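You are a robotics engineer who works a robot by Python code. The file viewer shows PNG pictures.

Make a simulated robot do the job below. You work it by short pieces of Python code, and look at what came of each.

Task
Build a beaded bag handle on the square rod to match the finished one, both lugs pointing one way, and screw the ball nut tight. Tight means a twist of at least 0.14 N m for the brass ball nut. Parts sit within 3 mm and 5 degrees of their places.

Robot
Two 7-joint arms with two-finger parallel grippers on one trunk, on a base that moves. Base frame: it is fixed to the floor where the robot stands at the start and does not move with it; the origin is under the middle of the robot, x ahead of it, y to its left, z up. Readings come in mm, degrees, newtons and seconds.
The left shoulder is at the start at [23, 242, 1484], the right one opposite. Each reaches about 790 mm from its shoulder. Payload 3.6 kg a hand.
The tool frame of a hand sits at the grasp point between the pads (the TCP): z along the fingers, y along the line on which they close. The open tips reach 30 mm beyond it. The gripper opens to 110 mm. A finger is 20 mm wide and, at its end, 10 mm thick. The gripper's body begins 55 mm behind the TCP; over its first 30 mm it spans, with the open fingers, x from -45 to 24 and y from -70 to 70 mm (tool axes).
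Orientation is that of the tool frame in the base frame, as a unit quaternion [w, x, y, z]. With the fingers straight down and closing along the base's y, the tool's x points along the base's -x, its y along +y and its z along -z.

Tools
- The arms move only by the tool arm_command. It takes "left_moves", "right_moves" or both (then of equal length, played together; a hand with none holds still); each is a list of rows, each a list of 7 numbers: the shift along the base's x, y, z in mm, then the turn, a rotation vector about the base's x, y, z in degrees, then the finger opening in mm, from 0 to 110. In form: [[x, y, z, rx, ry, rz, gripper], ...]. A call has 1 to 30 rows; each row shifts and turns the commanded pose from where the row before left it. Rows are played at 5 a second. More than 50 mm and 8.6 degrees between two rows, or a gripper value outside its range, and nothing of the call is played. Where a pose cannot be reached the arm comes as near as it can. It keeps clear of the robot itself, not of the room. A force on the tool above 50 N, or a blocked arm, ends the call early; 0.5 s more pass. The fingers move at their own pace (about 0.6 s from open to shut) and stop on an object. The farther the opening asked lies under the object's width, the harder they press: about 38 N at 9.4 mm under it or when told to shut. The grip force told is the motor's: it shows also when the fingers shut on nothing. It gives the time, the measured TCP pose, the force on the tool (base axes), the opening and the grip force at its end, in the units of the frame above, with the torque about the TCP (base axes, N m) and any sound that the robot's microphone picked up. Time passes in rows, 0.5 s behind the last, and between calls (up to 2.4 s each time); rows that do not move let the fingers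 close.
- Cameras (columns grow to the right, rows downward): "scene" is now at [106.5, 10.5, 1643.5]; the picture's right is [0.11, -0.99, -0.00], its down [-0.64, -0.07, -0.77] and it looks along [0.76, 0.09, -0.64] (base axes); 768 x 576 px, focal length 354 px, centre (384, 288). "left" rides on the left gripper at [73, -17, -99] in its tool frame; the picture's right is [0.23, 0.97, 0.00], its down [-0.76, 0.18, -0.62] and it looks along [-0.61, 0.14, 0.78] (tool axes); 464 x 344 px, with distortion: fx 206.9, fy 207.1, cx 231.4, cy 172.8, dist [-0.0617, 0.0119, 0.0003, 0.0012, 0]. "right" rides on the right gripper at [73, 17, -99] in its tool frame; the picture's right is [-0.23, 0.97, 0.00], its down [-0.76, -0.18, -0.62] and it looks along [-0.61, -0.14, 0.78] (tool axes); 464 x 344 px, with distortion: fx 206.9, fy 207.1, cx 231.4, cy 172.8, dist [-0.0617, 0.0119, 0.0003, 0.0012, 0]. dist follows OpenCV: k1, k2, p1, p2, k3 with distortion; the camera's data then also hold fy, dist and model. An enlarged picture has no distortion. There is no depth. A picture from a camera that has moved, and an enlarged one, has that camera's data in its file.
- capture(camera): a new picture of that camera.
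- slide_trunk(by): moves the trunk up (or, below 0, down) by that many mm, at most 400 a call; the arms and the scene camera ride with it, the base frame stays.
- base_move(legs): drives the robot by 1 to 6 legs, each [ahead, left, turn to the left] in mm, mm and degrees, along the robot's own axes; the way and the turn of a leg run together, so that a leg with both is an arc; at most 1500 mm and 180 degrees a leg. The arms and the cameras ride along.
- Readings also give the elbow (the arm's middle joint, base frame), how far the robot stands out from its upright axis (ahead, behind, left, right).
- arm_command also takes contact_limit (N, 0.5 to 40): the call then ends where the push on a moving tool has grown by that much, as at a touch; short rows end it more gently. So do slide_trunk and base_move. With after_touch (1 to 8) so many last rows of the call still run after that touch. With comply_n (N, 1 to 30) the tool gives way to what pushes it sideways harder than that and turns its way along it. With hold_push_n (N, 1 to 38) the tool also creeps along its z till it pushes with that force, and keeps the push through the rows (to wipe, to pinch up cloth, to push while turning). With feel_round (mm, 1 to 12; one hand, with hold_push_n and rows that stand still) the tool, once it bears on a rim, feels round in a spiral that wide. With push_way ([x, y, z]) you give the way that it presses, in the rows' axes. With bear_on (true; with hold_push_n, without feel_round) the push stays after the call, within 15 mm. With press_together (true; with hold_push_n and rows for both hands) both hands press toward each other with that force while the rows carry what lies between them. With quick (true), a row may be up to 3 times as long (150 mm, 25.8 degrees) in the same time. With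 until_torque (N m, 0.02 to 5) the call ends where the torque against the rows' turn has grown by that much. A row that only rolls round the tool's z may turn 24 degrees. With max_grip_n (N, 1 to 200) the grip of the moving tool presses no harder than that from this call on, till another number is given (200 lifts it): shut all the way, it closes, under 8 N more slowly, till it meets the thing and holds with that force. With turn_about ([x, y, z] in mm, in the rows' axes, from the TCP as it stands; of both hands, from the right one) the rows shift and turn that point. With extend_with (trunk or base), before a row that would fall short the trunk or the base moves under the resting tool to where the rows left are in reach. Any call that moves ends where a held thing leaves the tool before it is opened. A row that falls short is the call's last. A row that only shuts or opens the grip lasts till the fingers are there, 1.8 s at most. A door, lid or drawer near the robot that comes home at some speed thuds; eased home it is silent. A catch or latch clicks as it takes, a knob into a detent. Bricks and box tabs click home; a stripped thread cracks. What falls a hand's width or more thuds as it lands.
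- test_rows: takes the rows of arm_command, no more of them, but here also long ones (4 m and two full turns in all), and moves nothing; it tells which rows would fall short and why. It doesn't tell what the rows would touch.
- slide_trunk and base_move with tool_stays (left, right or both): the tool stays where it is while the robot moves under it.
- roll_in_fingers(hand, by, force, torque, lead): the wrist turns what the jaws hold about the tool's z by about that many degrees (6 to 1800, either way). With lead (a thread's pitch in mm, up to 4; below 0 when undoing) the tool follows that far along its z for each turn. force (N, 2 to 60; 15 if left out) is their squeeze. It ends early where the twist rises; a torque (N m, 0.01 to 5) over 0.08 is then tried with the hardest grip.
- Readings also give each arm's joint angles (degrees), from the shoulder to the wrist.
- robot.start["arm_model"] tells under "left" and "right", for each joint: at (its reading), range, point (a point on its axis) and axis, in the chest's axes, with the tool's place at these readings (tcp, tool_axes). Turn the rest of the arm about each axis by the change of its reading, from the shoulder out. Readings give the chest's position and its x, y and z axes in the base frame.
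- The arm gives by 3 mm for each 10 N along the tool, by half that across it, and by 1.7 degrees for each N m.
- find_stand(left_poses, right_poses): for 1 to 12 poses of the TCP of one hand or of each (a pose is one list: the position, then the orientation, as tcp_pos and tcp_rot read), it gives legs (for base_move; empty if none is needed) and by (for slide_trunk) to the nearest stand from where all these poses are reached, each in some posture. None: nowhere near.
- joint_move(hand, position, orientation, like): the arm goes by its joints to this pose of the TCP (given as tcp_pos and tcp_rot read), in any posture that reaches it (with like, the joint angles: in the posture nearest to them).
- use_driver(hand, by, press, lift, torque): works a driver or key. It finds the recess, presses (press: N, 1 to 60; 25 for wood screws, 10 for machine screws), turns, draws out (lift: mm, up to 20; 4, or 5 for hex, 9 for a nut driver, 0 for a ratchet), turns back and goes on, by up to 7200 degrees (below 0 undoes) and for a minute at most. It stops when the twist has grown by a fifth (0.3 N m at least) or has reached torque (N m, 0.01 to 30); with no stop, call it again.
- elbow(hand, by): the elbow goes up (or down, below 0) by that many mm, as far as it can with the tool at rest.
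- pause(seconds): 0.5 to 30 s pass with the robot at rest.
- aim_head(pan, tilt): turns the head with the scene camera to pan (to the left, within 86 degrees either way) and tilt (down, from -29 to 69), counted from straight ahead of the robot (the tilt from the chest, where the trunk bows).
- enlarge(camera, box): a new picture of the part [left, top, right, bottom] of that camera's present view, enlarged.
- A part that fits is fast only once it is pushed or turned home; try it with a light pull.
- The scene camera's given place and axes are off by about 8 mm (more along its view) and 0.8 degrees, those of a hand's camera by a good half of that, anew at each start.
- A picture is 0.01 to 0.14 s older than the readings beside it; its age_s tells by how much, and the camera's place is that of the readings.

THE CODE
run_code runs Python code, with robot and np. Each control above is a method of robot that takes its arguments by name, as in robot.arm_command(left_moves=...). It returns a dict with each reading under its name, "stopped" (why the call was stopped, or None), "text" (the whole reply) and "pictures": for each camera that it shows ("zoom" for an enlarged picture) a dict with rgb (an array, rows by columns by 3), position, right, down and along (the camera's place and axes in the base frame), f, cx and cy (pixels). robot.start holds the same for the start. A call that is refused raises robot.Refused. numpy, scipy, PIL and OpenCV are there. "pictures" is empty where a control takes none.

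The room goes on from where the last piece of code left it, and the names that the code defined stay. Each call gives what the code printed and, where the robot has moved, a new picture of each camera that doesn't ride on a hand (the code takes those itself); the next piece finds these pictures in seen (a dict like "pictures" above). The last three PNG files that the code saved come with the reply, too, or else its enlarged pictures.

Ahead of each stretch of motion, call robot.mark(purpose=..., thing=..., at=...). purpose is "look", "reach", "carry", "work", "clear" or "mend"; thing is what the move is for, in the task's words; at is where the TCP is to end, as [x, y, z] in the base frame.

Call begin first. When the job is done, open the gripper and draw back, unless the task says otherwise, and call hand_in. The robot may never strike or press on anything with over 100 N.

Request:
begin()

```text
The code runs in /workdir/runs/start0.
clock: 0.0
left_tcp_pos: [353.3, 241.2, 1072.0]
left_tcp_rot: [0.001, 0.0, 1.0, 0.0]
left_force: [0.1, 1.0, 0.2]
left_moment: [-0.02, 0.0, -0.01]
left_grip_width: 110.4
left_gripper_force: 0.0
left_joint angles: [5.0, -1.9, 1.5, 108.6, 58.9, -149.1, 58.8]
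left_elbow: [75.6, 231.3, 1172.7]
right_tcp_pos: [351.5, -160.2, 1071.2]
right_tcp_rot: [0.002, 0.0, 1.0, 0.0]
right_force: [0.0, -0.2, -0.2]
right_moment: [-0.03, -0.02, -0.01]
right_grip_width: 110.0
right_gripper_force: 0.1
right_joint angles: [43.3, 37.5, -73.3, 106.9, 84.4, -105.2, 98.0]
right_elbow: [211.8, -410.0, 1297.2]
trunk travel left (down, up): [-597.0, 166.0]
robot x, y, heading: [2.8, 0.4, -0.2]
stands out: [411.0, 319.0, 312.0, 479.0]
chest position: [3.0, -0.4, 1483.9]
chest axes: [[1.0, 0.0, -0.0077], [0.0, 1.0, 0.0], [0.0077, 0.0, 1.0]]
head pan, tilt: [6.6, 39.8]
at 0 s; pictures: scene
```

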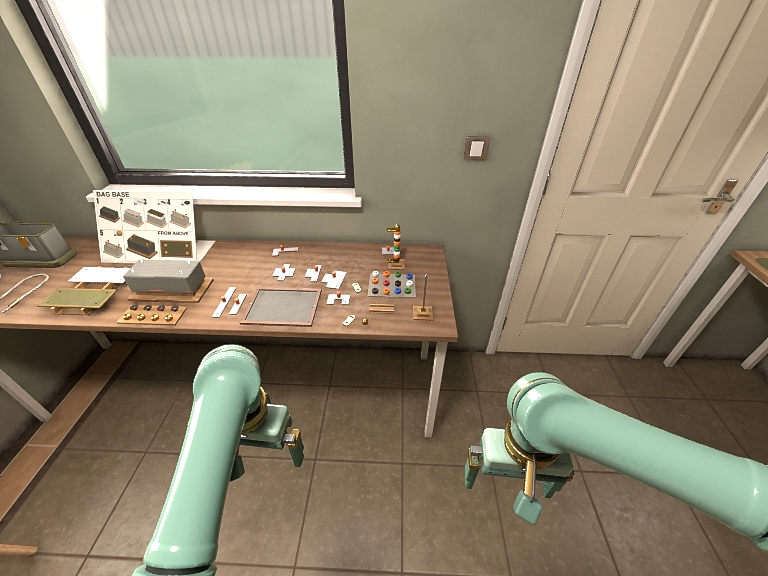

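```python
print(robot.start.keys())
for k,v in robot.start.items():
    if k not in('pictures','text'): print(k, v)
p=robot.start['pictures']['scene']
print({k:v for k,v in p.items() if k!='rgb'})
r=robot.enlarge(camera='scene', box=[320,210,450,340])
print(r['text'])
r2=robot.enlarge(camera='scene', box=[365,215,425,275])
r3=robot.enlarge(camera='scene', box=[335,262,445,335])
```

```text
dict_keys(['stopped', 'text', 'clock', 'left_tcp_pos', 'left_tcp_rot', 'left_force', 'left_moment', 'left_grip_width', 'left_gripper_force', 'left_joint angles', 'left_elbow', 'right_tcp_pos', 'right_tcp_rot', 'right_force', 'right_moment', 'right_grip_width', 'right_gripper_force', 'right_joint angles', 'right_elbow', 'trunk travel left (down, up)', 'robot x, y, heading', 'stands out', 'chest position', 'chest axes', 'head pan, tilt', 'pictures', 'arm_model'])
stopped None
clock 0.0
left_tcp_pos [353.3, 241.2, 1072.0]
left_tcp_rot [0.001, 0.0, 1.0, 0.0]
left_force [0.1, 1.0, 0.2]
left_moment [-0.02, 0.0, -0.01]
left_grip_width 110.4
left_gripper_force 0.0
left_joint angles [5.0, -1.9, 1.5, 108.6, 58.9, -149.1, 58.8]
left_elbow [75.6, 231.3, 1172.7]
right_tcp_pos [351.5, -160.2, 1071.2]
right_tcp_rot [0.002, 0.0, 1.0, 0.0]
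right_force [0.0, -0.2, -0.2]
right_moment [-0.03, -0.02, -0.01]
right_grip_width 110.0
right_gripper_force 0.1
right_joint angles [43.3, 37.5, -73.3, 106.9, 84.4, -105.2, 98.0]
right_elbow [211.8, -410.0, 1297.2]
trunk travel left (down, up) [-597.0, 166.0]
robot x, y, heading [2.8, 0.4, -0.2]
stands out [411.0, 319.0, 312.0, 479.0]
chest position [3.0, -0.4, 1483.9]
chest axes [[1.0, 0.0, -0.0077], [0.0, 1.0, 0.0], [0.0077, 0.0, 1.0]]
head pan, tilt [6.6, 39.8]
arm_model {'left': {'at': [5.01, -1.94, 1.54, 108.63, 58.86, -149.12, 58.83], 'range': [[-66.0, 170.0], [-23.0, 147.0], [-147.0, 147.0], [2.0, 144.0], [-164.0, 164.0], [-164.0, 164.0], [-172.0, 172.0]], 'point': [[19.5, 173.7, 0.2], [19.5, 241.8, 0.2], [27.7, 238.6, -92.9], [75.9, 232.0, -307.8], [172.0, 234.7, -297.7], [351.3, 241.8, -219.3], [351.7, 241.8, -274.3]], 'axis': [[0.0, -1.0, 0.0], [0.9962, 0.0, 0.0877], [-0.0876, 0.0338, 0.9956], [0.0239, -0.9991, 0.0361], [-0.9157, -0.0363, -0.4003], [-0.7447, -0.4481, 0.4946], [-0.0075, 0.0001, 1.0]], 'slides': [False, False, False, False, False, False, False], 'tcp': [352.8, 241.8, -409.3], 'tool_axes': [[-1.0, 0.0001, -0.0075], [0.0001, 1.0, -0.0001], [0.0075, -0.0001, -1.0]]}, 'right': {'at': [43.29, 37.5, -73.33, 106.85, 84.45, -105.21, 97.97], 'range': [[-66.0, 170.0], [-23.0, 147.0], [-147.0, 147.0], [2.0, 144.0], [-164.0, 164.0], [-164.0, 164.0], [-172.0, 172.0]], 'point': [[19.5, -173.6, 0.3], [19.5, -241.7, 0.3], [70.5, -298.6, -53.8], [207.1, -409.4, -186.5], [266.6, -336.7, -209.2], [349.8, -159.7, -219.0], [350.3, -159.8, -274.0]], 'axis': [[0.0, -1.0, 0.0], [-0.7276, 0.0, -0.686], [0.5442, -0.6088, -0.5772], [0.5772, -0.2276, 0.7842], [0.4249, 0.9038, -0.0505], [0.8619, 0.1207, -0.4925], [0.0091, -0.0009, -1.0]], 'slides': [False, False, False, False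, False, False, False], 'tcp': [351.5, -159.9, -409.0], 'tool_axes': [[-1.0, -0.0013, -0.009], [-0.0013, 1.0, -0.0009], [0.0091, -0.0009, -1.0]]}}
{'position': array([ 106.5,   10.5, 1643.5]), 'right': array([ 1.141e-01, -9.935e-01, -1.000e-04]), 'down': array([-0.6365, -0.0731, -0.7678]), 'along': array([ 0.7628,  0.0877, -0.6407]), 'f': 354.3, 'cx': 384.0, 'cy': 288.0, 'age_s': 0.131}
4.43 times; it has an f, cx and cy of its own
at 0 s; pictures: 002_zoom.png, 003_zoom.png, 004_zoom.png
```

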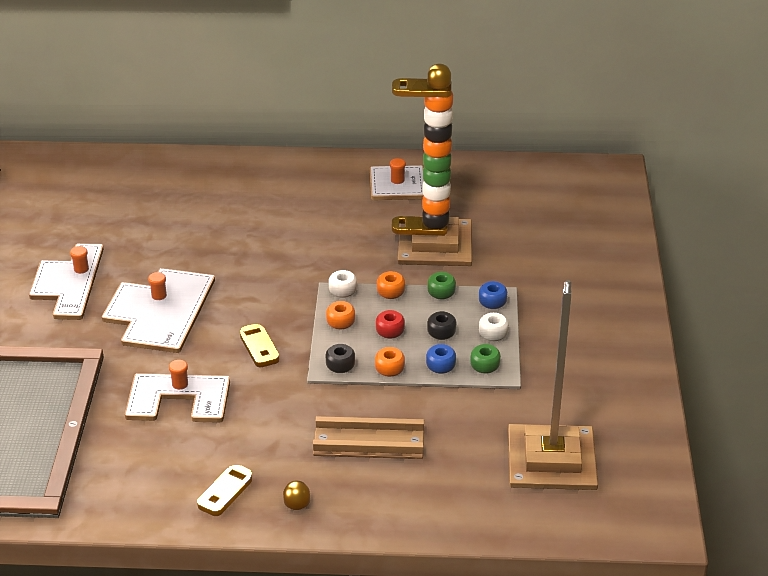

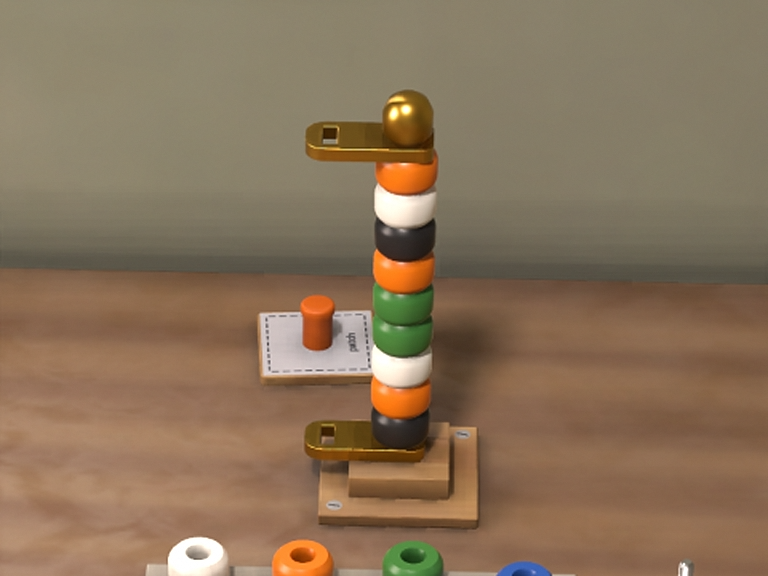

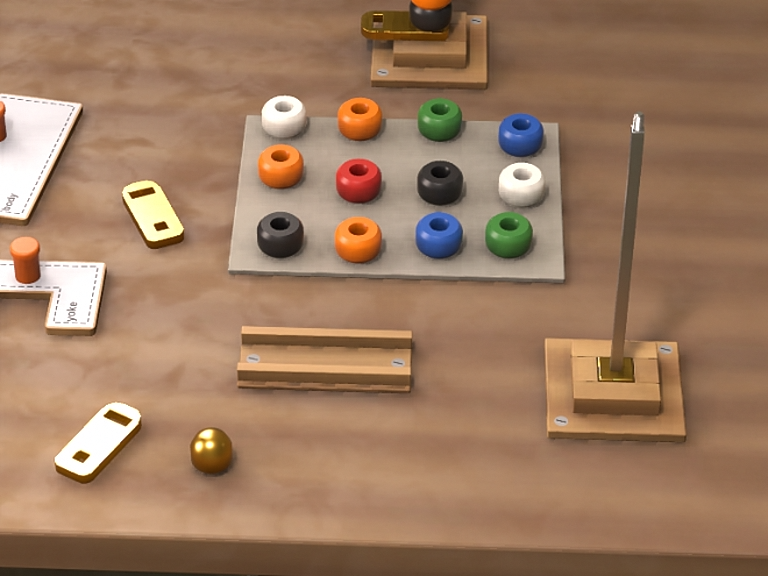

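```python
import pickle
from PIL import Image
P0={}
P0['scene']=robot.start['pictures']['scene']
for name,box in [('a',[335,275,385,330]),('b',[400,268,448,325]),('c',[360,262,424,316]),('d',[375,218,415,272])]:
    r=robot.enlarge(camera='scene', box=box)
    P0[name]=r['pictures']['zoom']
    print(name,{k:v for k,v in P0[name].items() if k!='rgb'}, P0[name]['rgb'].shape)
for n in 'abc': Image.fromarray(P0[n]['rgb']).save(f'p0{n}.png')
```

```text
a {'position': array([ 106.5,   10.5, 1643.5]), 'right': array([ 1.141e-01, -9.935e-01, -1.000e-04]), 'down': array([-0.6365, -0.0731, -0.7678]), 'along': array([ 0.7628,  0.0877, -0.6407]), 'f': 3710.7, 'cx': 635.3, 'cy': 136.1, 'age_s': 0.131} (576, 768, 3)
b {'position': array([ 106.5,   10.5, 1643.5]), 'right': array([ 1.141e-01, -9.935e-01, -1.000e-04]), 'down': array([-0.6365, -0.0731, -0.7678]), 'along': array([ 0.7628,  0.0877, -0.6407]), 'f': 3580.5, 'cx': -20.2, 'cy': 202.1, 'age_s': 0.131} (576, 768, 3)
c {'position': array([ 106.5,   10.5, 1643.5]), 'right': array([ 1.141e-01, -9.935e-01, -1.000e-04]), 'down': array([-0.6365, -0.0731, -0.7678]), 'along': array([ 0.7628,  0.0877, -0.6407]), 'f': 3779.5, 'cx': 298.7, 'cy': 277.3, 'age_s': 0.131} (576, 768, 3)
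d {'position': array([ 106.5,   10.5, 1643.5]), 'right': array([ 1.141e-01, -9.935e-01, -1.000e-04]), 'down': array([-0.6365, -0.0731, -0.7678]), 'along': array([ 0.7628,  0.0877, -0.6407]), 'f': 3779.5, 'cx': 266.7, 'cy': 746.7, 'age_s': 0.131} (576, 768, 3)
at 0 s; pictures: p0a.png, p0b.png, p0c.png
```

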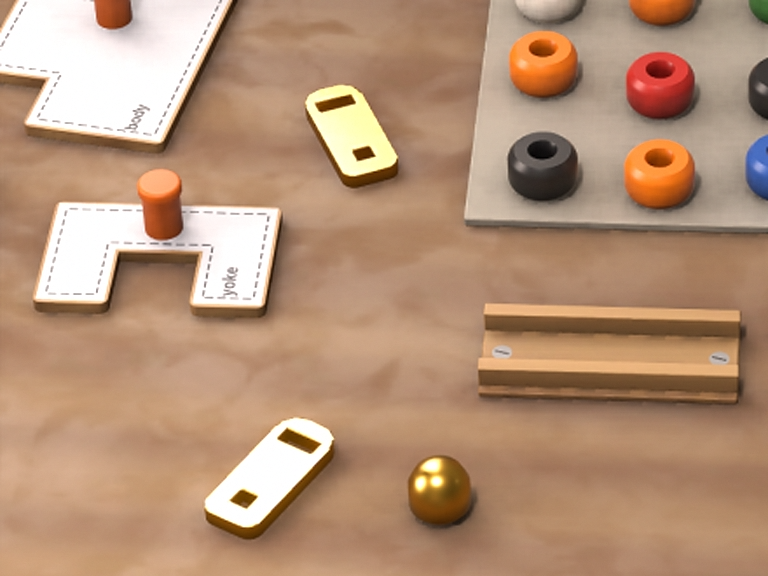

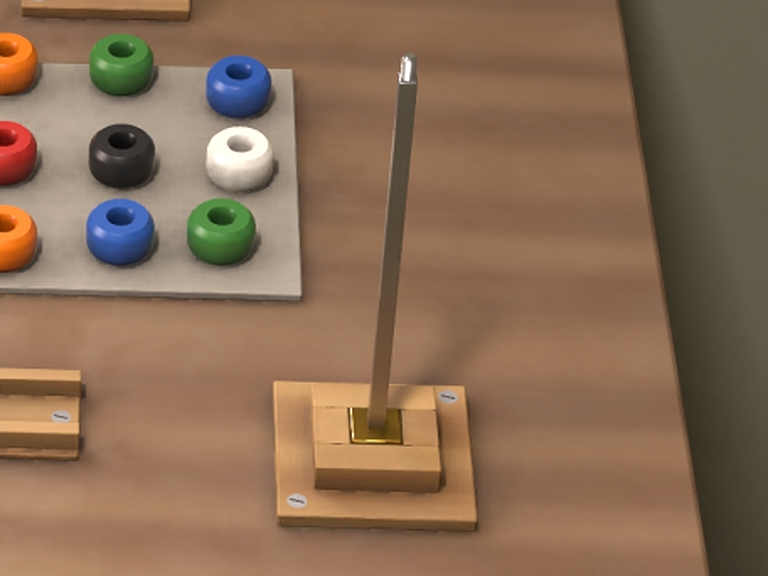

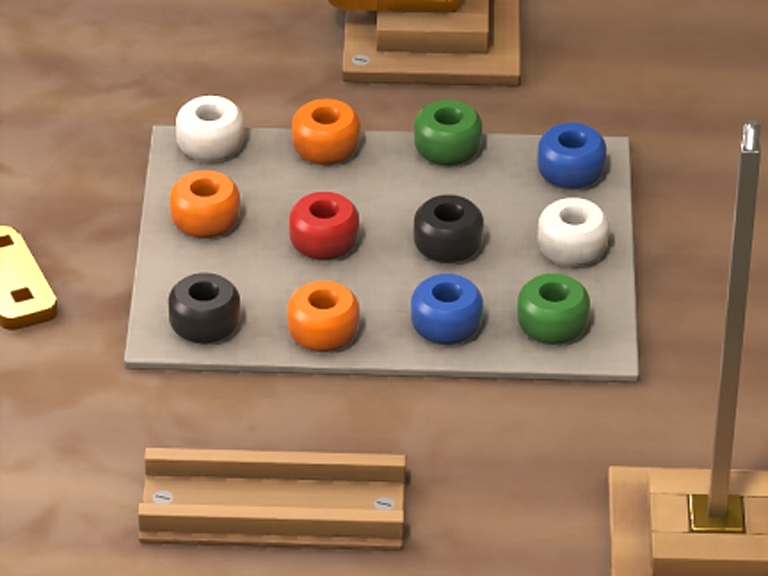

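```python
import cv2
def ray(p,u,v):
    if 'dist' in p and p['dist'] is not None:
        K=np.array([[p['f'],0,p['cx']],[0,p.get('fy',p['f']),p['cy']],[0,0,1.]])
        x,y=cv2.undistortPoints(np.array([[[u,v]]],float),K,np.array(p['dist'],float))[0,0]
    else:
        x=(u-p['cx'])/p['f']; y=(v-p['cy'])/p['f']
    d=np.array(p['along'])+x*np.array(p['right'])+y*np.array(p['down'])
    return np.array(p['position'],float), d/np.linalg.norm(d)
def onz(p,u,v,z):
    o,d=ray(p,u,v); return o+d*(z-o[2])/d[2]
def proj(p,X):
    X=np.asarray(X,float)-np.array(p['position'])
    c=np.array([X@np.array(p['right']),X@np.array(p['down']),X@np.array(p['along'])])
    if 'dist' in p and p['dist'] is not None:
        K=np.array([[p['f'],0,p['cx']],[0,p.get('fy',p['f']),p['cy']],[0,0,1.]])
        return cv2.projectPoints(c.reshape(1,3),np.zeros(3),np.zeros(3),K,np.array(p['dist'],float))[0][0,0]
    return np.array([p['cx']+p['f']*c[0]/c[2],p['cy']+p['f']*c[1]/c[2]])
def tri(obs):
    A=np.zeros((3,3));b=np.zeros(3);R=[]
    for p,u,v in obs:
        o,d=ray(p,u,v);M=np.eye(3)-np.outer(d,d);A+=M;b+=M@o;R.append((o,M))
    X=np.linalg.solve(A,b)
    return X,[round(float(np.linalg.norm(M@(X-o))),2) for o,M in R]
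np.set_printoptions(precision=2,suppress=True)
S=P0['scene']
print('leg foot',onz(S,429,436,0),onz(S,424,358,0),'wall base',onz(S,480,352,0),onz(S,300,347,0))
for z in (700,750,800,850):
    print(z,'corner',onz(S,457,337,z),'back',onz(S,444,245,z),'left front',onz(S,0,325,z),'rod',onz(P0['b'],376,427,z+20),'nut',onz(P0['a'],440,490,z+10))
r=robot.enlarge(camera='scene', box=[380,300,500,450])
```

```text
leg foot [ 980.71 -107.49    0.  ] [1454.49  -70.2     0.  ] wall base [1537.7  -400.05    0.  ] [1453.22  675.73    0.  ]
700 corner [ 988.57 -150.07  700.  ] back [1587.36 -113.01  700.  ] left front [ 856.12 1524.83  700.  ] rod [1092.34  -25.46  720.  ] nut [1016.68  184.43  710.  ]
750 corner [ 941.83 -141.56  750.  ] back [1508.88 -106.46  750.  ] left front [ 816.4  1444.58  750.  ] rod [1038.97  -23.51  770.  ] nut [967.93 175.11 760.  ]
800 corner [ 895.08 -133.05  800.  ] back [1430.4   -99.92  800.  ] left front [ 776.67 1364.32  800.  ] rod [985.59 -21.57 820.  ] nut [919.18 165.8  810.  ]
850 corner [ 848.34 -124.54  850.  ] back [1351.93  -93.37  850.  ] left front [ 736.95 1284.07  850.  ] rod [932.22 -19.62 870.  ] nut [870.43 156.48 860.  ]
at 0 s; pictures: 009_zoom.png
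```

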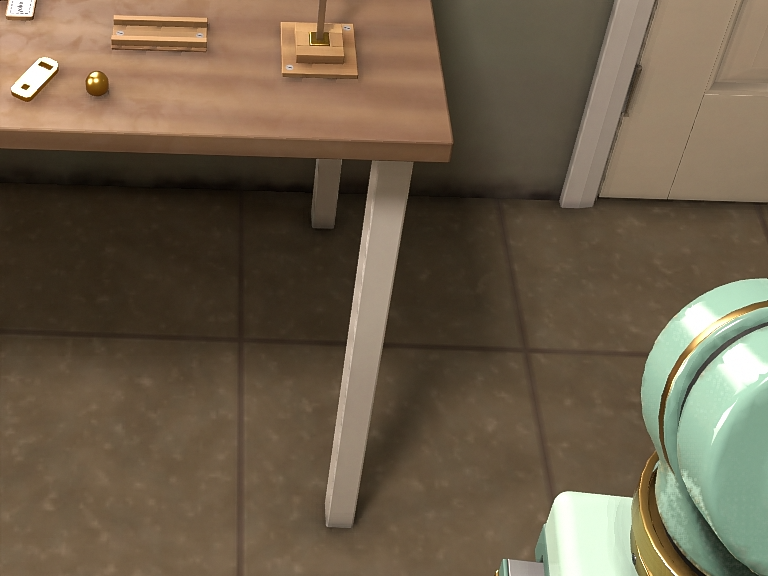

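```python
a=robot.enlarge(camera='scene', box=[450,400,600,535])['pictures']['zoom']
b=robot.enlarge(camera='scene', box=[200,380,330,490])['pictures']['zoom']
P0['rg']=a;P0['lg']=b
l=robot.capture(camera='left')['pictures']['left']; r=robot.capture(camera='right')['pictures']['right']
P0['l']=l;P0['r']=r
print({k:v for k,v in l.items() if k!='rgb'});print({k:v for k,v in r.items() if k!='rgb'})
Image.fromarray(a['rgb']).save('g1.png');Image.fromarray(b['rgb']).save('g2.png')
Image.fromarray(np.hstack([l['rgb'],r['rgb']])).resize((1856,688),Image.LANCZOS).save('g3.png')
```

```text
{'position': array([ 278.6,  225.8, 1170. ]), 'right': array([-0.23,  0.97,  0.  ]), 'down': array([0.76, 0.18, 0.62]), 'along': array([ 0.61,  0.14, -0.78]), 'f': 206.9, 'cx': 231.4, 'cy': 172.8, 'fy': 207.1, 'dist': array([-0.06,  0.01,  0.  ,  0.  ,  0.  ]), 'model': 'radial', 'age_s': 0.125}
{'position': array([ 278.9, -142.9, 1169.6]), 'right': array([ 0.23,  0.97, -0.  ]), 'down': array([ 0.76, -0.18,  0.62]), 'along': array([ 0.61, -0.14, -0.78]), 'f': 206.9, 'cx': 231.4, 'cy': 172.8, 'fy': 207.1, 'dist': array([-0.06,  0.01,  0.  ,  0.  ,  0.  ]), 'model': 'radial', 'age_s': 0.105}
at 0 s; pictures: g1.png, g2.png, g3.png
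```

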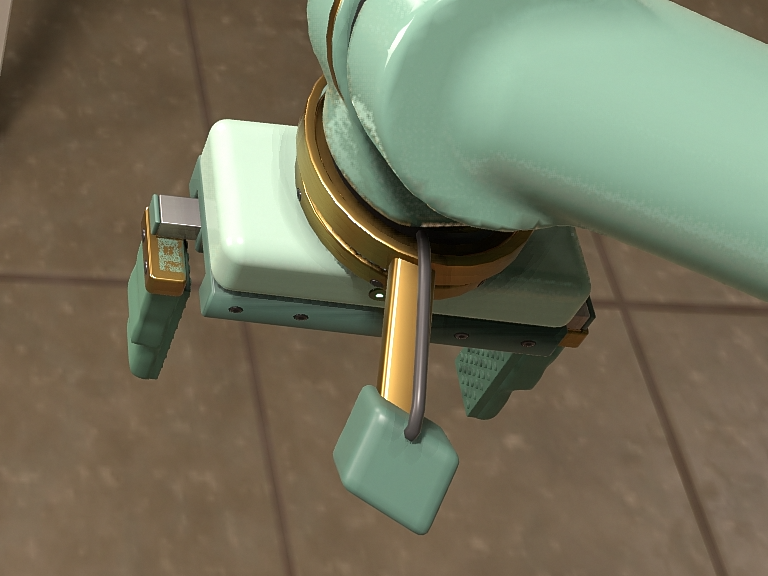

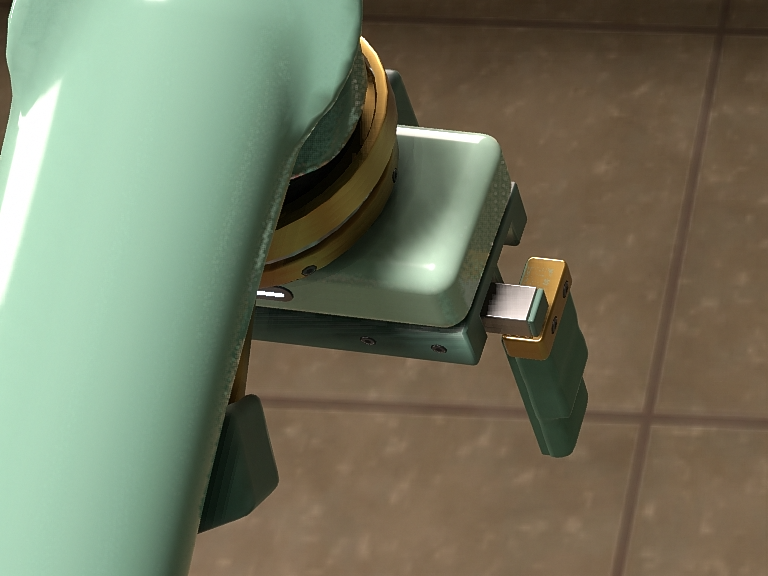

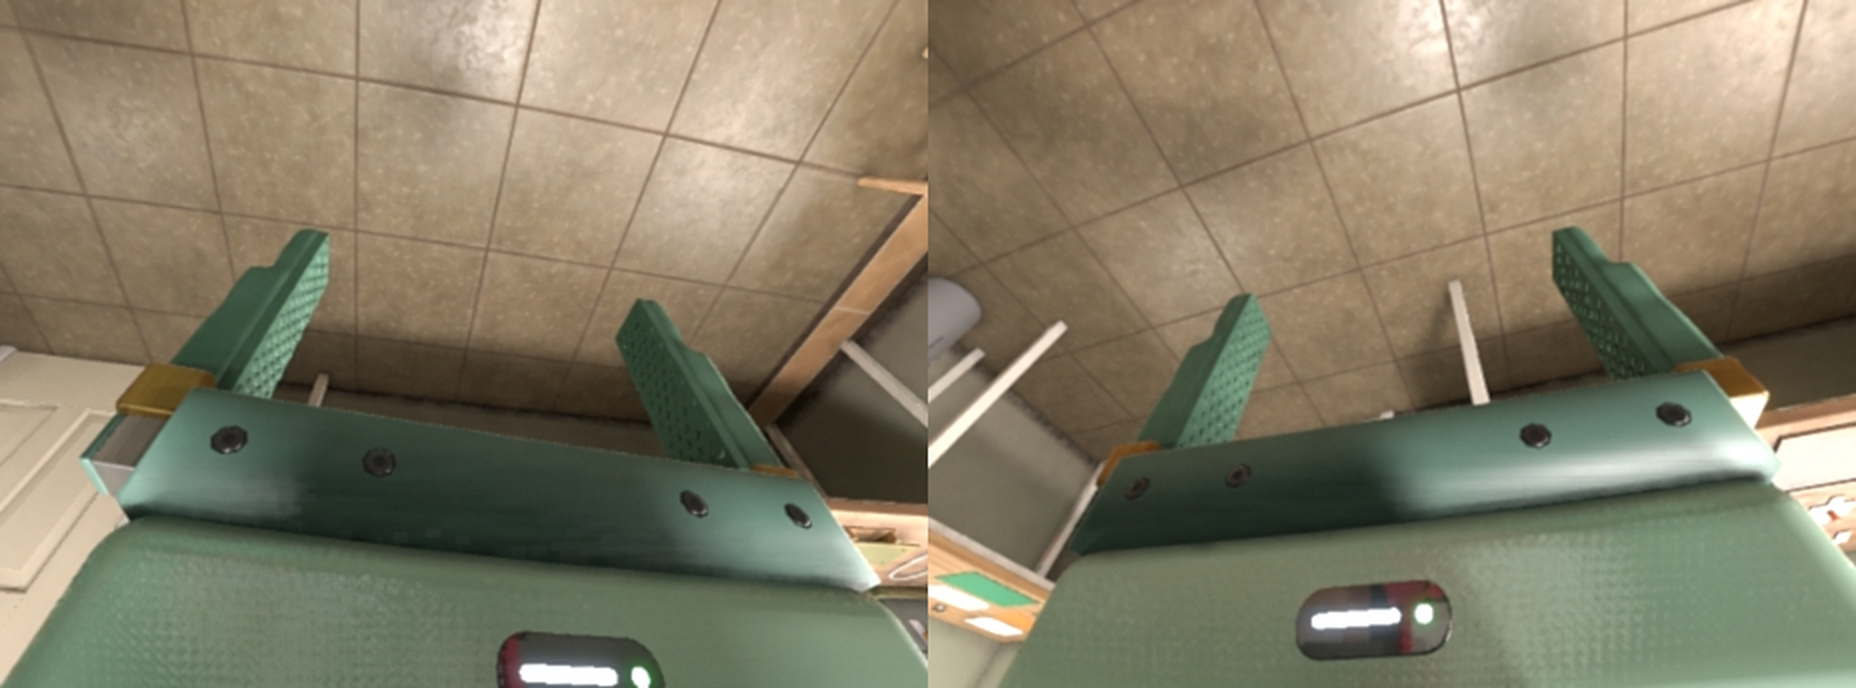

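```python
from scipy.spatial.transform import Rotation as Rot
def q2R(q): return Rot.from_quat([q[1],q[2],q[3],q[0]]).as_matrix()
def R2q(R):
    x,y,z,w=Rot.from_matrix(R).as_quat(); return [float(w),float(x),float(y),float(z)]
def Rz(a): return Rot.from_euler('z',a,degrees=True).as_matrix()
def Ry(a): return Rot.from_euler('y',a,degrees=True).as_matrix()
def toolR(az,tilt=0):
    # az: heading of tool +x (camera side). tilt>0: wrist leans away from camera side (camera comes over the tips)
    R0=np.array([[1,0,0],[0,-1,0],[0,0,-1.]])
    return Rz(az)@Ry(-tilt)@R0
print(toolR(180), toolR(0,35))
zt=750
A=P0['a'];B=P0['b'];C=P0['c']
beads_px=dict(w1=(209,112),o1=(326,115),g1=(448,116),b1=(572,139),o2=(205,187),r=(324,208),k1=(449,212),w2=(573,216),k2=(204,290),o3=(323,299),b2=(447,292),g2=(554,292))
for k,v in beads_px.items(): print(k,onz(C,*v,zt+18))
print('lugB hole',onz(A,363,153,zt+5),'slot',onz(A,335,103,zt+5))
print('lugA hole',onz(A,243,498,zt+5),'slot',onz(A,299,441,zt+5))
rb=onz(B,376,427,zt+22);print('rodbase',rb)
for z in range(900,960,10): print(z,onz(B,408,57,z))
print('bead dia',68/3779.5*np.linalg.norm(onz(C,324,225,zt+10)-C['position']))
def pose(p,R): return [float(x) for x in p]+R2q(R)
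rp=[pose([1130,20,785],toolR(184.5)),pose([1220,20,785],toolR(184.5)),pose([1220,150,785],toolR(184.5)),pose([1040,-23,990],toolR(184.5))]
lp=[pose([1165,230,780],toolR(208,35)),pose([1038,22,800],toolR(274.5,35)),pose([1038,22,990],toolR(274.5,35)),pose([970,215,782],toolR(150)),pose([1040,-23,990],toolR(274.5))]
print(robot.find_stand(right_poses=rp)['text'])
print(robot.find_stand(left_poses=lp)['text'])
print(robot.find_stand(left_poses=lp,right_poses=rp)['text'])
```

```text
[[-1.  0.  0.]
 [ 0.  1.  0.]
 [ 0.  0. -1.]] [[ 0.82  0.    0.57]
 [ 0.   -1.    0.  ]
 [ 0.57  0.   -0.82]]
w1 [1242.74  175.58  768.  ]
o1 [1245.96  131.03  768.  ]
g1 [1250.63   84.77  768.  ]
b1 [1241.71   36.99  768.  ]
o2 [1196.99  170.98  768.  ]
r [1189.64  125.61  768.  ]
k1 [1192.55   79.51  768.  ]
w2 [1195.42   33.89  768.  ]
k2 [1137.87  163.41  768.  ]
o3 [1137.76  120.28  768.  ]
b2 [1146.73   76.37  768.  ]
g2 [1151.12   38.12  768.  ]
lugB hole [1143.05  231.56  755.  ] slot [1170.78  247.05  755.  ]
lugA hole [961.58 240.96 755.  ] slot [990.43 227.31 755.  ]
rodbase [1036.83  -23.44  772.  ]
900 [1084.96  -23.84  900.  ]
910 [1071.8   -23.37  910.  ]
920 [1058.64  -22.91  920.  ]
930 [1045.48  -22.45  930.  ]
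940 [1032.32  -21.99  940.  ]
950 [1019.16  -21.53  950.  ]
bead dia 25.231938722753572
legs: [[675.0, 225.0, 0.0]]
by: -400.0
legs: [[750.0, 75.0, 0.0]]
by: -300.0
legs: [[750.0, 75.0, 0.0]]
by: -300.0
at 0 s; pictures: scene
```

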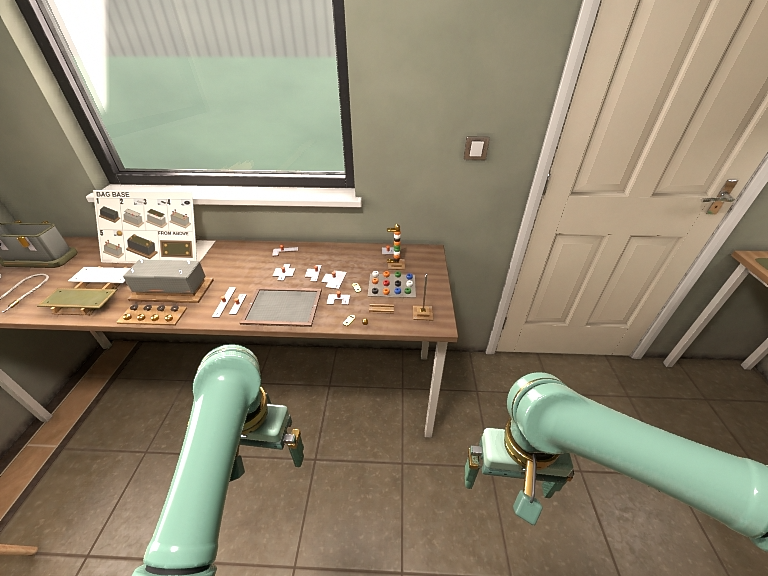

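```python
from scipy.optimize import least_squares
AM=robot.start['arm_model']
def fk(side,q):
    m=AM[side]; R=np.eye(3); t=np.zeros(3); pts=[]
    for i in range(7):
        p=np.array(m['point'][i]); a=np.array(m['axis'][i]); a=a/np.linalg.norm(a)
        pts.append(R@p+t)
        Ri=Rot.from_rotvec(a*np.radians(q[i]-m['at'][i])).as_matrix()
        t=R@(p-Ri@p)+t; R=R@Ri
    return R@np.array(m['tcp'])+t, R@np.array(m['tool_axes']).T, pts
def ik(side,P,R,chest,Rc,q0,w=0.02):
    m=AM[side]; lo=np.array([r[0] for r in m['range']])+3; hi=np.array([r[1] for r in m['range']])-3
    Pc=Rc.T@(np.array(P)-chest); Rt=Rc.T@R
    def f(q):
        p,r,_=fk(side,q)
        return np.r_[p-Pc, np.degrees(Rot.from_matrix(r@Rt.T).as_rotvec())*3, w*(q-q0), 0.02*((q-(lo+hi)/2)/((hi-lo)/2))**5*100]
    s=least_squares(f,np.clip(q0,lo+.1,hi-.1),bounds=(lo,hi),max_nfev=60)
    e=f(s.x); return s.x,np.linalg.norm(e[:3]),np.linalg.norm(e[3:6])/3
def chain(side,poses,chest,Rc,q0,show=True):
    q=np.array(q0,float); p,r,_=fk(side,q); p=Rc@p+chest; r=Rc@r
    for name,P,R in poses:
        rv=Rot.from_matrix(R@r.T).as_rotvec(); n=int(max(np.degrees(np.linalg.norm(rv))/25,np.linalg.norm(np.array(P)-p)/120))+1
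        for k in range(1,n+1):
            q,e1,e2=ik(side,p+(np.array(P)-p)*k/n,Rot.from_rotvec(rv*k/n).as_matrix()@r,chest,Rc,q)
        p=np.array(P,float);r=R
        el=Rc@fk(side,q)[2][3]+chest
        if show: print(f'{name:10s}',np.round(q).astype(int),f'err {e1:.1f} {e2:.1f} elbow',np.round(el).astype(int))
    return q
def ev(x,y,z,hd=4.5):
    chest=np.array([x,y,z]);Rc=Rz(hd); print('--- stand',x,y,z)
    L=[('preA',[990,228,900],toolR(155,35)),('lugA',[1000,222,780],toolR(155,35)),('up',[1010,200,980],toolR(200,35)),('rodtop',[1034,22,975],toolR(274.5,35)),('rodlow',[1034,22,800],toolR(274.5,35)),('up',[1034,100,950],toolR(274.5,35)),
       ('lugB',[1165,245,782],toolR(208,0)),('rodtop',[1036,0,980],toolR(274.5,0)),('nut',[968,175,785],toolR(230,0)),('rodtop',[1037,-23,985],toolR(230,0))]
    chain('left',L,chest,Rc,AM['left']['at'])
    Rr=[('mid',[1080,0,1000],toolR(110,15)),('k2',[1138,163,780],toolR(49.5,30)),('rodtop',[1030,-30,975],toolR(49.5,30)),('rodlow',[1030,-30,850],toolR(49.5,30)),('w1',[1235,168,780],toolR(49.5,30)),('g1',[1242,77,780],toolR(49.5,30))]
    chain('right',Rr,chest,Rc,AM['right']['at'])
ev(680,100,1260); ev(700,60,1280)
```

```text
--- stand 680 100 1260
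preA       [   5  -20  -15   97   36 -161   44] err 48.4 22.9 elbow [745 233 974]
lugA       [  22  -19  -10   57   51 -161   59] err 0.1 0.0 elbow [826 250 999]
up         [  60   24  -71   91  143 -129  129] err 0.0 0.0 elbow [ 933  463 1119]
rodtop     [ 112   -7 -140  101  137   -3  154] err 0.0 0.0 elbow [ 978  310 1353]
rodlow     [  80   -9 -144   76  116   -2  157] err 0.4 0.3 elbow [ 982  301 1185]
up         [ 109    5 -144  108  128   -1  150] err 0.2 0.2 elbow [ 982  377 1337]
lugB       [  64    9 -103   48  100  -72   88] err 0.0 0.0 elbow [ 956  383 1116]
rodtop     [ 113  -20 -135   81  152  -50  169] err 11.6 8.6 elbow [ 961  238 1351]
nut        [  66   16 -118   98   79  -73  162] err 0.0 0.0 elbow [ 950  424 1122]
rodtop     [  86  -16 -103   73  118  -93  162] err 0.0 0.0 elbow [ 980  254 1236]
mid        [  90   41 -104  109  117  -76  161] err 0.0 0.0 elbow [ 985 -304 1253]
k2         [  75   -3 -144   59  135   -7  169] err 12.1 10.4 elbow [1010  -84 1159]
rodtop     [ 109   53 -144  121  115  -17  169] err 22.1 21.2 elbow [ 936 -360 1305]
rodlow     [  88   42 -144  106  104   -2  169] err 20.2 19.0 elbow [ 975 -317 1230]
w1         [  60  -11 -117   18  120  -31  167] err 0.0 0.0 elbow [ 966  -32 1101]
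g1         [  71    5 -132   44  125  -19  169] err 0.1 0.1 elbow [1006 -122 1138]
--- stand 700 60 1280
preA       [   2  -20   -9  100   31 -161   37] err 39.2 18.6 elbow [750 195 990]
lugA       [  17  -15   -7   63   45 -157   50] err 0.1 0.0 elbow [ 821  226 1002]
up         [   2  -20   -6  115   63 -161   93] err 68.2 34.3 elbow [748 196 989]
rodtop     [ 111   -3 -144  109  152    4  130] err 0.2 0.2 elbow [1000  291 1370]
rodlow     [  77   -2 -144   82  161    3  101] err 0.8 1.5 elbow [1000  300 1189]
up         [ 104   14 -144  111  100   -4  169] err 2.2 2.0 elbow [ 998  386 1333]
lugB       [  62   16 -102   54   96  -69   88] err 0.0 0.0 elbow [ 963  381 1128]
rodtop     [ 116  -20 -140   90  151  -41  169] err 8.1 6.4 elbow [ 977  200 1386]
nut        [  59   24 -114  101   72  -75  160] err 0.0 0.0 elbow [ 939  425 1118]
rodtop     [  89   -9 -109   86  115  -84  165] err 0.0 0.0 elbow [1009  250 1267]
mid        [  91   34 -109  110  112  -70  166] err 0.0 0.0 elbow [1023 -311 1275]
k2         [  69   -9 -144   49  137   -9  169] err 14.3 11.1 elbow [1009  -90 1151]
rodtop     [ 105   43 -144  119  118  -11  169] err 25.5 24.7 elbow [ 992 -359 1320]
rodlow     [  81   31 -144  118  161   51   89] err 4.3 5.4 elbow [1019 -301 1213]
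w1         [  56  -18 -120   11  119  -28  169] err 9.2 1.6 elbow [ 959  -40 1107]
g1         [  68   -3 -141   39  133  -16  169] err 0.2 0.1 elbow [1015 -122 1145]
at 0 s; pictures: none, as the robot has not moved
```

```python
import time
def fast_setup(side):
    m=AM[side]
    return np.array(m['point']),np.array([np.array(a)/np.linalg.norm(a) for a in m['axis']]),np.array(m['at']),np.array(m['tcp']),np.array(m['tool_axes']).T,np.array(m['range'])
FS={s:fast_setup(s) for s in('left','right')}
def rod(a,t):
    K=np.array([[0,-a[2],a[1]],[a[2],0,-a[0]],[-a[1],a[0],0]]); return np.eye(3)+np.sin(t)*K+(1-np.cos(t))*K@K
def fkj(side,q):
    P,A,at,tcp,TA,rg=FS[side]; R=np.eye(3);t=np.zeros(3);ps=[];ax=[]
    for i in range(7):
        ps.append(R@P[i]+t);ax.append(R@A[i]);Ri=rod(A[i],np.radians(q[i]-at[i]));t=R@(P[i]-Ri@P[i])+t;R=R@Ri
    p=R@tcp+t;ps=np.array(ps);ax=np.array(ax)
    J=np.vstack([np.cross(ax,p-ps).T*np.pi/180,ax.T*3]);return p,R@TA,J,ps
def ik2(side,P,R,chest,Rc,q0,it=40):
    rg=FS[side][5];lo=rg[:,0]+2;hi=rg[:,1]-2;mid=(lo+hi)/2;h=(hi-lo)/2
    Pc=Rc.T@(np.array(P,float)-chest);Rt=Rc.T@R;q=np.array(q0,float)
    for k in range(it):
        p,r,J,ps=fkj(side,q);e=np.r_[Pc-p,3*np.degrees(Rot.from_matrix(Rt@r.T).as_rotvec())]
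        Ji=J.T@np.linalg.inv(J@J.T+0.05*np.eye(6));dq=Ji@e
        if k<it-6:
            g=-((q-mid)/h)**5*25;dq+= (np.eye(7)-Ji@J)@g
        n=np.abs(dq).max();
        if n>15:dq*=15/n
        q=np.clip(q+dq,lo,hi)
    p,r,J,ps=fkj(side,q);e=np.r_[Pc-p,3*np.degrees(Rot.from_matrix(Rt@r.T).as_rotvec())]
    return q,np.linalg.norm(e),np.min(np.minimum(q-rg[:,0],rg[:,1]-q)),Rc@ps[3]+chest
rng=np.random.default_rng(0)
def best(side,P,R,chest,Rc,sign,n=4):
    b=None
    for i in range(n):
        q0=np.array([50,30,-50,80,rng.uniform(-150,150),sign*90,rng.uniform(-150,150)])
        q,e,m,el=ik2(side,P,R,chest,Rc,q0,25)
        if e<2 and np.sign(q[5])==sign and (b is None or m>b[1]): b=(q,m,el)
    return b
t=time.time()
chest=np.array([690,140,1250]);Rc=Rz(4.5)
for az in (4.5,49.5,94.5,139.5,184.5):
  for nm,P in (('w1',[1235,172,780]),('k2',[1132,160,780]),('top',[1030,-30,975]),('low',[1030,-30,860])):
    out=[]
    for sg in(-1,1):
        b=best('right',P,toolR(az,30 if az<140 else 0),chest,Rc,sg)
        out.append('none' if b is None else f'{np.round(b[0]).astype(int)} m{b[1]:.0f}')
    print(az,nm,out)
print(time.time()-t)
```

```text
4.5 w1 ['[ 55  -2 -91  45  49 -60 -95] m21', '[ 33 -17 -20  45 144  65  15] m6']
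4.5 k2 ['[ 45  11 -87  78  40 -82 -75] m34', '[ 14  -6 -38  78 141  83  17] m17']
4.5 top ['none', 'none']
4.5 low ['[  -2   34  -36  129   35 -100 -102] m15', '[-13  15 -19 129 146 101  -7] m15']
49.5 w1 ['[ 33 -18   0  46  22 -66 158] m5', '[  59    5  -98   46 -118   37   -6] m28']
49.5 k2 ['[  55   19  -98   81   51  -48 -130] m42', '[  57   19 -102   81 -153   46   29] m11']
49.5 top ['[  42   68  -65  139   72  -74 -134] m5', '[  52   69  -76  139 -148   70   10] m5']
49.5 low ['[  35   62  -76  125   50  -56 -138] m19', '[-10 -12  12 125 156 119 -96] m8']
94.5 w1 ['none', 'none']
94.5 k2 ['[ 25  -3 -24  65  64 -93 137] m20', '[  54   17  -89   65 -108   53  -64] m40']
94.5 top ['[ 29  58 -40 125 109 -91 167] m5', '[  57   67  -75  125 -110   70  -58] m19']
94.5 low ['[ 34  58 -66 112  95 -65 150] m22', '[  26   56  -55  112 -125   71  -69] m32']
139.5 w1 ['none', 'none']
139.5 k2 ['[  47  -11  -23   24   70 -103   92] m12', '[  58   -4  -92   24  -99   85 -140] m19']
139.5 top ['[ 65  55 -79 111 133 -98 126] m31', '[  69   55  -84  111 -104   95 -113] m33']
139.5 low ['[ 42  47 -67  98 117 -97 117] m46', '[  58   50  -88   98 -107   83 -117] m46']
184.5 w1 ['none', 'none']
184.5 k2 ['[ 49   2 -75  57  77 -93  81] m25', 'none']
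184.5 top ['none', 'none']
184.5 low ['[  35   44  -64  116   87 -112   98] m28', 'none']
2.990610361099243
at 0 s; pictures: none, as the robot has not moved
```

```python
def chain2(side,poses,chest,Rc,q0,show=True,start=None):
    q=np.array(q0,float); worst=99; we=0
    if start is None:
        p,r,_,_=fkj(side,q); p=Rc@p+chest; start=(p,180+np.degrees(np.arctan2(Rc[1,0],Rc[0,0])),0)
    p,a0,t0=start; p=np.array(p,float)
    for name,P,az,ti in poses:
        n=int(max(abs(az-a0)/30,np.linalg.norm(np.array(P)-p)/120))+1
        for k in range(1,n+1):
            s=k/n
            q,e,m,el=ik2(side,p+(np.array(P)-p)*s,toolR(a0+(az-a0)*s,t0+(ti-t0)*s),chest,Rc,q,14)
            we=max(we,e)
        p=np.array(P,float);a0=az;t0=ti
        worst=min(worst,m)
        if show: print(f'{name:8s}',np.round(q).astype(int),f'err {e:.1f} m {m:.0f} elbow',np.round(el).astype(int))
    return worst,we
def ev(x,y,z,hd=4.5,show=True,azb=390):
    chest=np.array([x,y,z]);Rc=Rz(hd)
    L=[('preA',[985,228,850],155,30),('lugA',[975,232,780],155,33),('up',[1010,200,900],200,33),('rodtop',[1034,-10,975],274.5,33),('rodlow',[1034,-10,800],274.5,33),('up',[1034,100,950],274.5,33),
       ('lugB',[1165,245,782],208,0),('rodtop',[1036,0,980],274.5,0),('nut',[968,175,785],230,0),('rodtop',[1037,-23,985],230,0)]
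    a=chain2('left',L,chest,Rc,AM['left']['at'],show)
    Rr=[('mid',[1100,-100,900],300,0),('k2',[1128,158,780],azb,30),('rodtop',[1027,-28,975],azb,30),('rodlow',[1027,-28,860],azb,30),('w1',[1233,170,780],azb,30),('g1',[1240,80,780],azb,30)]
    b=chain2('right',Rr,chest,Rc,AM['right']['at'],show)
    return a,b
t=time.time()
for x in(620,660,700):
  for y in(60,140,220):
    for z in(1230,1290):
        print(x,y,z,np.round(ev(x,y,z,show=False),0).ravel())
print(time.time()-t)
```

```text
620 60 1230 [  2. 566.   2.  47.]
620 60 1290 [   2. 1169.    2.   71.]
620 140 1230 [  2. 700.   8.   9.]
620 140 1290 [ 2. 96.  2. 42.]
620 220 1230 [  2. 674.   5.   0.]
620 220 1290 [   2. 1265.    2.   77.]
660 60 1230 [  2. 692.   2. 219.]
660 60 1290 [  2. 606.   2.  44.]
660 140 1230 [  2. 648.   5.   0.]
660 140 1290 [  2. 581.   8.   8.]
660 220 1230 [  2. 650.   6.   0.]
660 220 1290 [  2. 219.   9.   0.]
700 60 1230 [  2. 661.   2.   5.]
700 60 1290 [  2. 550.   2. 182.]
700 140 1230 [  2. 565.   2.  39.]
700 140 1290 [  2. 545.   3.   0.]
700 220 1230 [  2. 607.   2.  33.]
700 220 1290 [  2. 214.   4.   0.]
7.3916943073272705
at 0 s; pictures: none, as the robot has not moved
```

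```python
chest=np.array([660,200,1270]);Rc=Rz(4.5)
print(ev(660,200,1270))
for nm,P,az,ti in [('A tail cam in',[975,232,780],155,33),('A tail cam out',[990,226,780],-25,-22),('A hole',[950,245,780],-25,45),('B tail in',[1160,240,780],208,33),('top in',[1034,-10,975],274.5,33),('low in',[1034,-10,800],274.5,33),('top out',[1034,20,975],94.5,-22),('low out',[1034,20,800],94.5,-22),('top hole',[1034,-45,975],94.5,45),('low hole',[1034,-45,800],94.5,45),('top v',[1034,0,980],94.5,0),('top v2',[1034,0,980],274.5,0)]:
  for side in('left','right'):
    out=[]
    for sg in(-1,1):
        b=best(side,P,toolR(az,ti),chest,Rc,sg,8)
        out.append('none' if b is None else f'{np.round(b[0]).astype(int)} m{b[1]:.0f}')
    print(nm,side,out)
```

```text
preA     [  16  -21    8   78   12 -162   46] err 246.2 m 2 elbow [778 343 997]
lugA     [  27  -21  -14   42   38 -141   54] err 58.6 m 2 elbow [ 826  337 1026]
up       [  30  -21   33  110    0 -162   71] err 453.6 m 2 elbow [ 838  359 1026]
rodtop   [   7  -21  -20  101   -7 -151  155] err 477.2 m 2 elbow [730 327 988]
rodlow   [ 36 -21 -58  34  58 -58 149] err 67.1 m 2 elbow [ 849  322 1051]
up       [  21  -17  -33   90   63 -117  170] err 8.9 m 2 elbow [ 796  345 1005]
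lugB     [ 54 -13 -67  21  70 -78  81] err 13.7 m 10 elbow [ 914  366 1104]
rodtop   [  71  -21  -86   43  104 -107  170] err 133.8 m 2 elbow [ 937  325 1182]
nut      [  39    2  -84   78   70 -100  153] err 0.0 m 19 elbow [ 862  438 1030]
rodtop   [  72  -21  -86   39  103 -107  155] err 171.2 m 2 elbow [ 938  325 1185]
mid      [ 51  56 -70  96  96 -95 -49] err 0.0 m 48 elbow [ 875 -271 1154]
k2       [  46   24  -87   79   42  -55 -116] err 0.0 m 47 elbow [ 920 -121 1065]
rodtop   [  51   74  -78  136   61  -66 -116] err 0.0 m 8 elbow [ 812 -324 1205]
rodlow   [  39   66  -83  120   39  -53 -116] err 0.0 m 24 elbow [ 820 -303 1152]
w1       [  56    8  -93   42   67  -37 -145] err 0.0 m 27 elbow [ 958  -33 1094]
g1       [  58   20  -97   50   73  -33 -153] err 0.0 m 19 elbow [ 958 -101 1105]
((np.float64(2.0), np.float64(598.4637646946053)), (np.float64(8.301110403414242), np.float64(9.142736171411682e-06)))
A tail cam in left ['[  48  -10  -86   40  108 -119   65] m13', '[  53  -10 -100   40 -134  111  170] m2']
A tail cam in right ['[ 40   7 -72  61 104 -97 105] m30', '[  50    8  -92   61 -112   83 -127] m31']
A tail cam out left ['[  47   -4  -83   54   96 -112 -113] m19', '[  59   -5 -109   54 -122   94    7] m18']
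A tail cam out right ['[ 44   9 -80  68  96 -91 -69] m32', '[  53   10  -96   68 -120   79   65] m33']
A hole left ['[ 27  27 -94 103  -1 -67 -85] m41', '[ 13  26 -77 103 143  62  45] m21']
A hole right ['[  21   -4  -86   76   23 -124  -25] m19', '[  5  -8 -65  76 101 109  62] m15']
B tail in left ['none', 'none']
B tail in right ['none', 'none']
top in left ['none', '[  74  -13  -98   71 -114   56  -21] m10']
top in right ['[  89   33 -116  113  117 -123   36] m31', '[  96   30 -124  113 -139  114  137] m23']
low in left ['none', 'none']
low in right ['[  51   29  -96   89   84 -121   22] m43', '[  6  -4 -16  89  99 129  54] m19']
top out left ['[ 65 -13 -82  71  90 -86  16] m10', '[  71  -13  -90   71 -129   78  151] m10']
top out right ['[  77   38  -98  114  115 -127 -146] m26', '[  96   32 -120  115 -132  103  -39] m27']
low out left ['none', 'none']
low out right ['[   5   -8  -10   91   15 -126  141] m15', '[  11    9  -30   91  123  137 -115] m27']
top hole left ['none', 'none']
top hole right ['[ 27  70 -45 106 132 -73 126] m32', '[ 18  65 -31 106 -96  80 -95] m38']
low hole left ['none', 'none']
low hole right ['[  8  40 -22  78 114 -87 111] m50', '[  17   49  -43   78  -97   71 -115] m57']
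top v left ['none', 'none']
top v right ['[  47   50  -58  120  109 -124 -166] m6', '[  83   54 -102  120 -130   92  -50] m24']
top v2 left ['none', 'none']
top v2 right ['[  58   53  -72  120  107 -113   10] m24', '[  79   54  -96  120 -132   96  128] m24']
at 0 s; pictures: none, as the robot has not moved
```

```python
robot.mark(purpose='look',thing='the parts on the table and the room in front of the base',at=[353,241,1072])
r=robot.aim_head(pan=0,tilt=60)
print(r['text'])
```

```text
clock: 1.2
left_tcp_pos: [353.3, 241.2, 1072.0]
left_tcp_rot: [0.001, 0.0, 1.0, 0.0]
left_force: [0.3, -0.2, -0.2]
left_moment: [0.01, 0.0, -0.01]
left_grip_width: 110.4
left_gripper_force: 0.1
left_joint angles: [5.0, -1.9, 1.5, 108.6, 58.9, -149.1, 58.8]
left_elbow: [75.6, 231.3, 1172.7]
right_tcp_pos: [351.5, -160.3, 1071.1]
right_tcp_rot: [0.002, 0.0, 1.0, 0.0]
right_force: [-0.5, -0.2, -0.4]
right_moment: [0.0, -0.02, -0.03]
right_grip_width: 110.0
right_gripper_force: 0.1
right_joint angles: [43.3, 37.5, -73.3, 106.9, 84.4, -105.2, 98.0]
right_elbow: [211.8, -410.0, 1297.2]
trunk travel left (down, up): [-597.0, 166.0]
robot x, y, heading: [2.8, 0.4, -0.2]
stands out: [412.0, 319.0, 312.0, 479.0]
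chest position: [3.0, -0.4, 1483.9]
chest axes: [[1.0, 0.0, -0.0077], [0.0, 1.0, 0.0], [0.0077, 0.0, 1.0]]
head pan, tilt: [-0.1, 59.9]
at 1 s; pictures: scene
```

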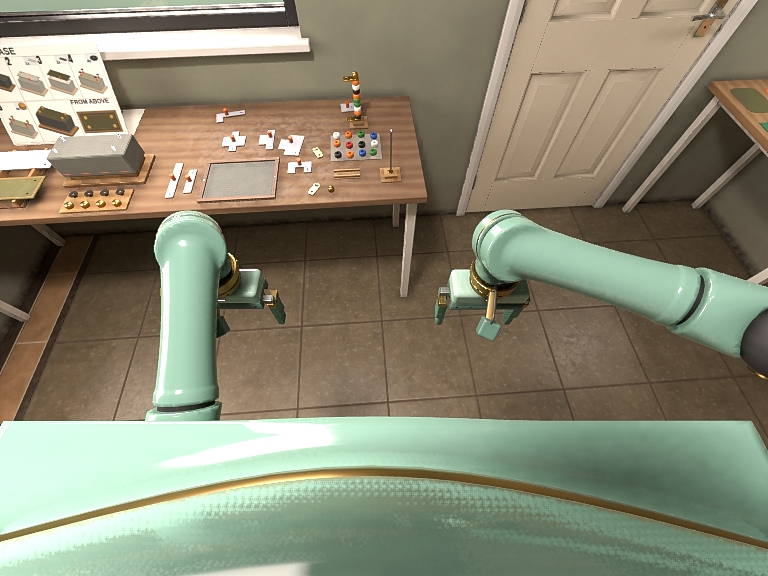

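```python
P1={'scene':seen['scene']}
for nm in 'lr':
    p=P0[nm]
    for z in(150,350,750): print(nm,z,[tuple(np.round(onz(p,u,0,z)[:2]).astype(int).tolist()) for u in range(80,400,50)])
def margins(x,y,z,hd,azb=-45,show=False):
    chest=np.array([x,y,z]);Rc=Rz(hd);out=[]
    for nm,P,az,ti,q0 in [('preA',[985,228,850],155,33,[60,0,-90,60,110,-120,65]),('A',[975,232,780],155,33,[48,-10,-86,40,108,-119,65]),('top',[1034,-10,975],274.5,33,[90,0,-110,90,130,-40,150]),('low',[1034,-10,800],274.5,33,[60,0,-110,70,110,-30,150]),
        ('k2',[1130,170,780],azb,30,[45,20,-87,79,42,-55,-116]),('g1',[1243,92,780],azb,30,[55,10,-90,45,60,-40,-130]),('btop',[1030,-16,975],azb,30,[60,20,-90,90,60,-50,-130]),('blow',[1030,-16,860],azb,30,[50,10,-90,80,60,-50,-130]),
        ('B',[1160,242,782],28,0,[50,0,-80,45,80,-80,-60]),('Btop',[1036,0,980],94.5,0,[80,0,-100,80,110,-90,20]),('ntop',[1037,-23,990],94.5,0,[80,0,-100,80,110,-90,20])]:
        q,e,m,el=ik2('left',P,toolR(az,ti),chest,Rc,q0,40)
        out.append(m if e<1.5 else -e)
        if show: print(f'{nm:6s}',np.round(q).astype(int),f'err {e:.1f} m {m:.0f} elbow',np.round(el).astype(int))
    return np.round(out).astype(int)
for x,y in((680,20),(680,-40),(675,80),(650,20),(650,-40)):
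  for hd in(4.5,-8):
    for z in(1230,1280): print(x,y,hd,z,margins(x,y,z,hd))
```

```text
l 150 [(358, -370), (319, -173), (278, 20), (236, 210), (191, 398), (142, 588), (91, 780)]
l 350 [(342, -253), (311, -95), (279, 60), (244, 213), (208, 365), (169, 517), (128, 672)]
l 750 [(311, -19), (295, 62), (279, 141), (261, 219), (242, 297), (222, 375), (201, 454)]
r 150 [(89, -713), (141, -519), (190, -328), (236, -139), (279, 50), (319, 241), (358, 436)]
r 350 [(126, -601), (168, -445), (208, -292), (244, -140), (279, 12), (311, 166), (342, 323)]
r 750 [(201, -377), (222, -298), (242, -219), (261, -141), (279, -64), (295, 15), (311, 95)]
680 20 4.5 1230 [ 35  46   7  16  27 -39  27  38  45  28  24]
680 20 4.5 1280 [  42   46    3   22   25 -106   31   38   39   28   24]
680 20 -8 1230 [ 38  49 -50  17  40  14  17  29  64  36  38]
680 20 -8 1280 [ 46  55 -68  19  38  -2  21  36  59  39  38]
680 -40 4.5 1230 [ 37  48   5  12  17 -55  20  31  51  39  35]
680 -40 4.5 1280 [  45   50   -7   22    7 -112   24   38   44   38   34]
680 -40 -8 1230 [ 39  48 -91  17  33   4  10  22  65  28  31]
680 -40 -8 1280 [  46   56 -101   26   29  -27   14   29   65   30   33]
675 80 4.5 1230 [ 32  40  11  13  32 -52  27  27  37  17  12]
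675 80 4.5 1280 [  40   36    6   15   31 -104   28   27   30   17   12]
675 80 -8 1230 [ 36  47 -13  12  44  16  28  38  56  31  27]
675 80 -8 1280 [ 43  52 -41  15  43  -4  31  38  51  31  27]
650 20 4.5 1230 [ 33  45  13  12  16 -99  33  37  38  27  23]
650 20 4.5 1280 [  41   41    9   21   11 -133   37   36   26   26   22]
650 20 -8 1230 [ 36  47 -33  18  34  -7  22  33  60  42  38]
650 20 -8 1280 [ 44  54 -56  23  32 -56  26  41  54  41  37]
650 -40 4.5 1230 [  35   47   14   12   -6 -103   26   37   44   38   33]
650 -40 4.5 1280 [  43   49   11   22  -34 -151   30   44   25   37   33]
650 -40 -8 1230 [ 38  49 -64  12  26 -30  15  27  66  34  37]
650 -40 -8 1280 [ 46  55 -85  21  19 -73  19  34  56  36  39]
at 1 s; pictures: none, as the robot has not moved
```

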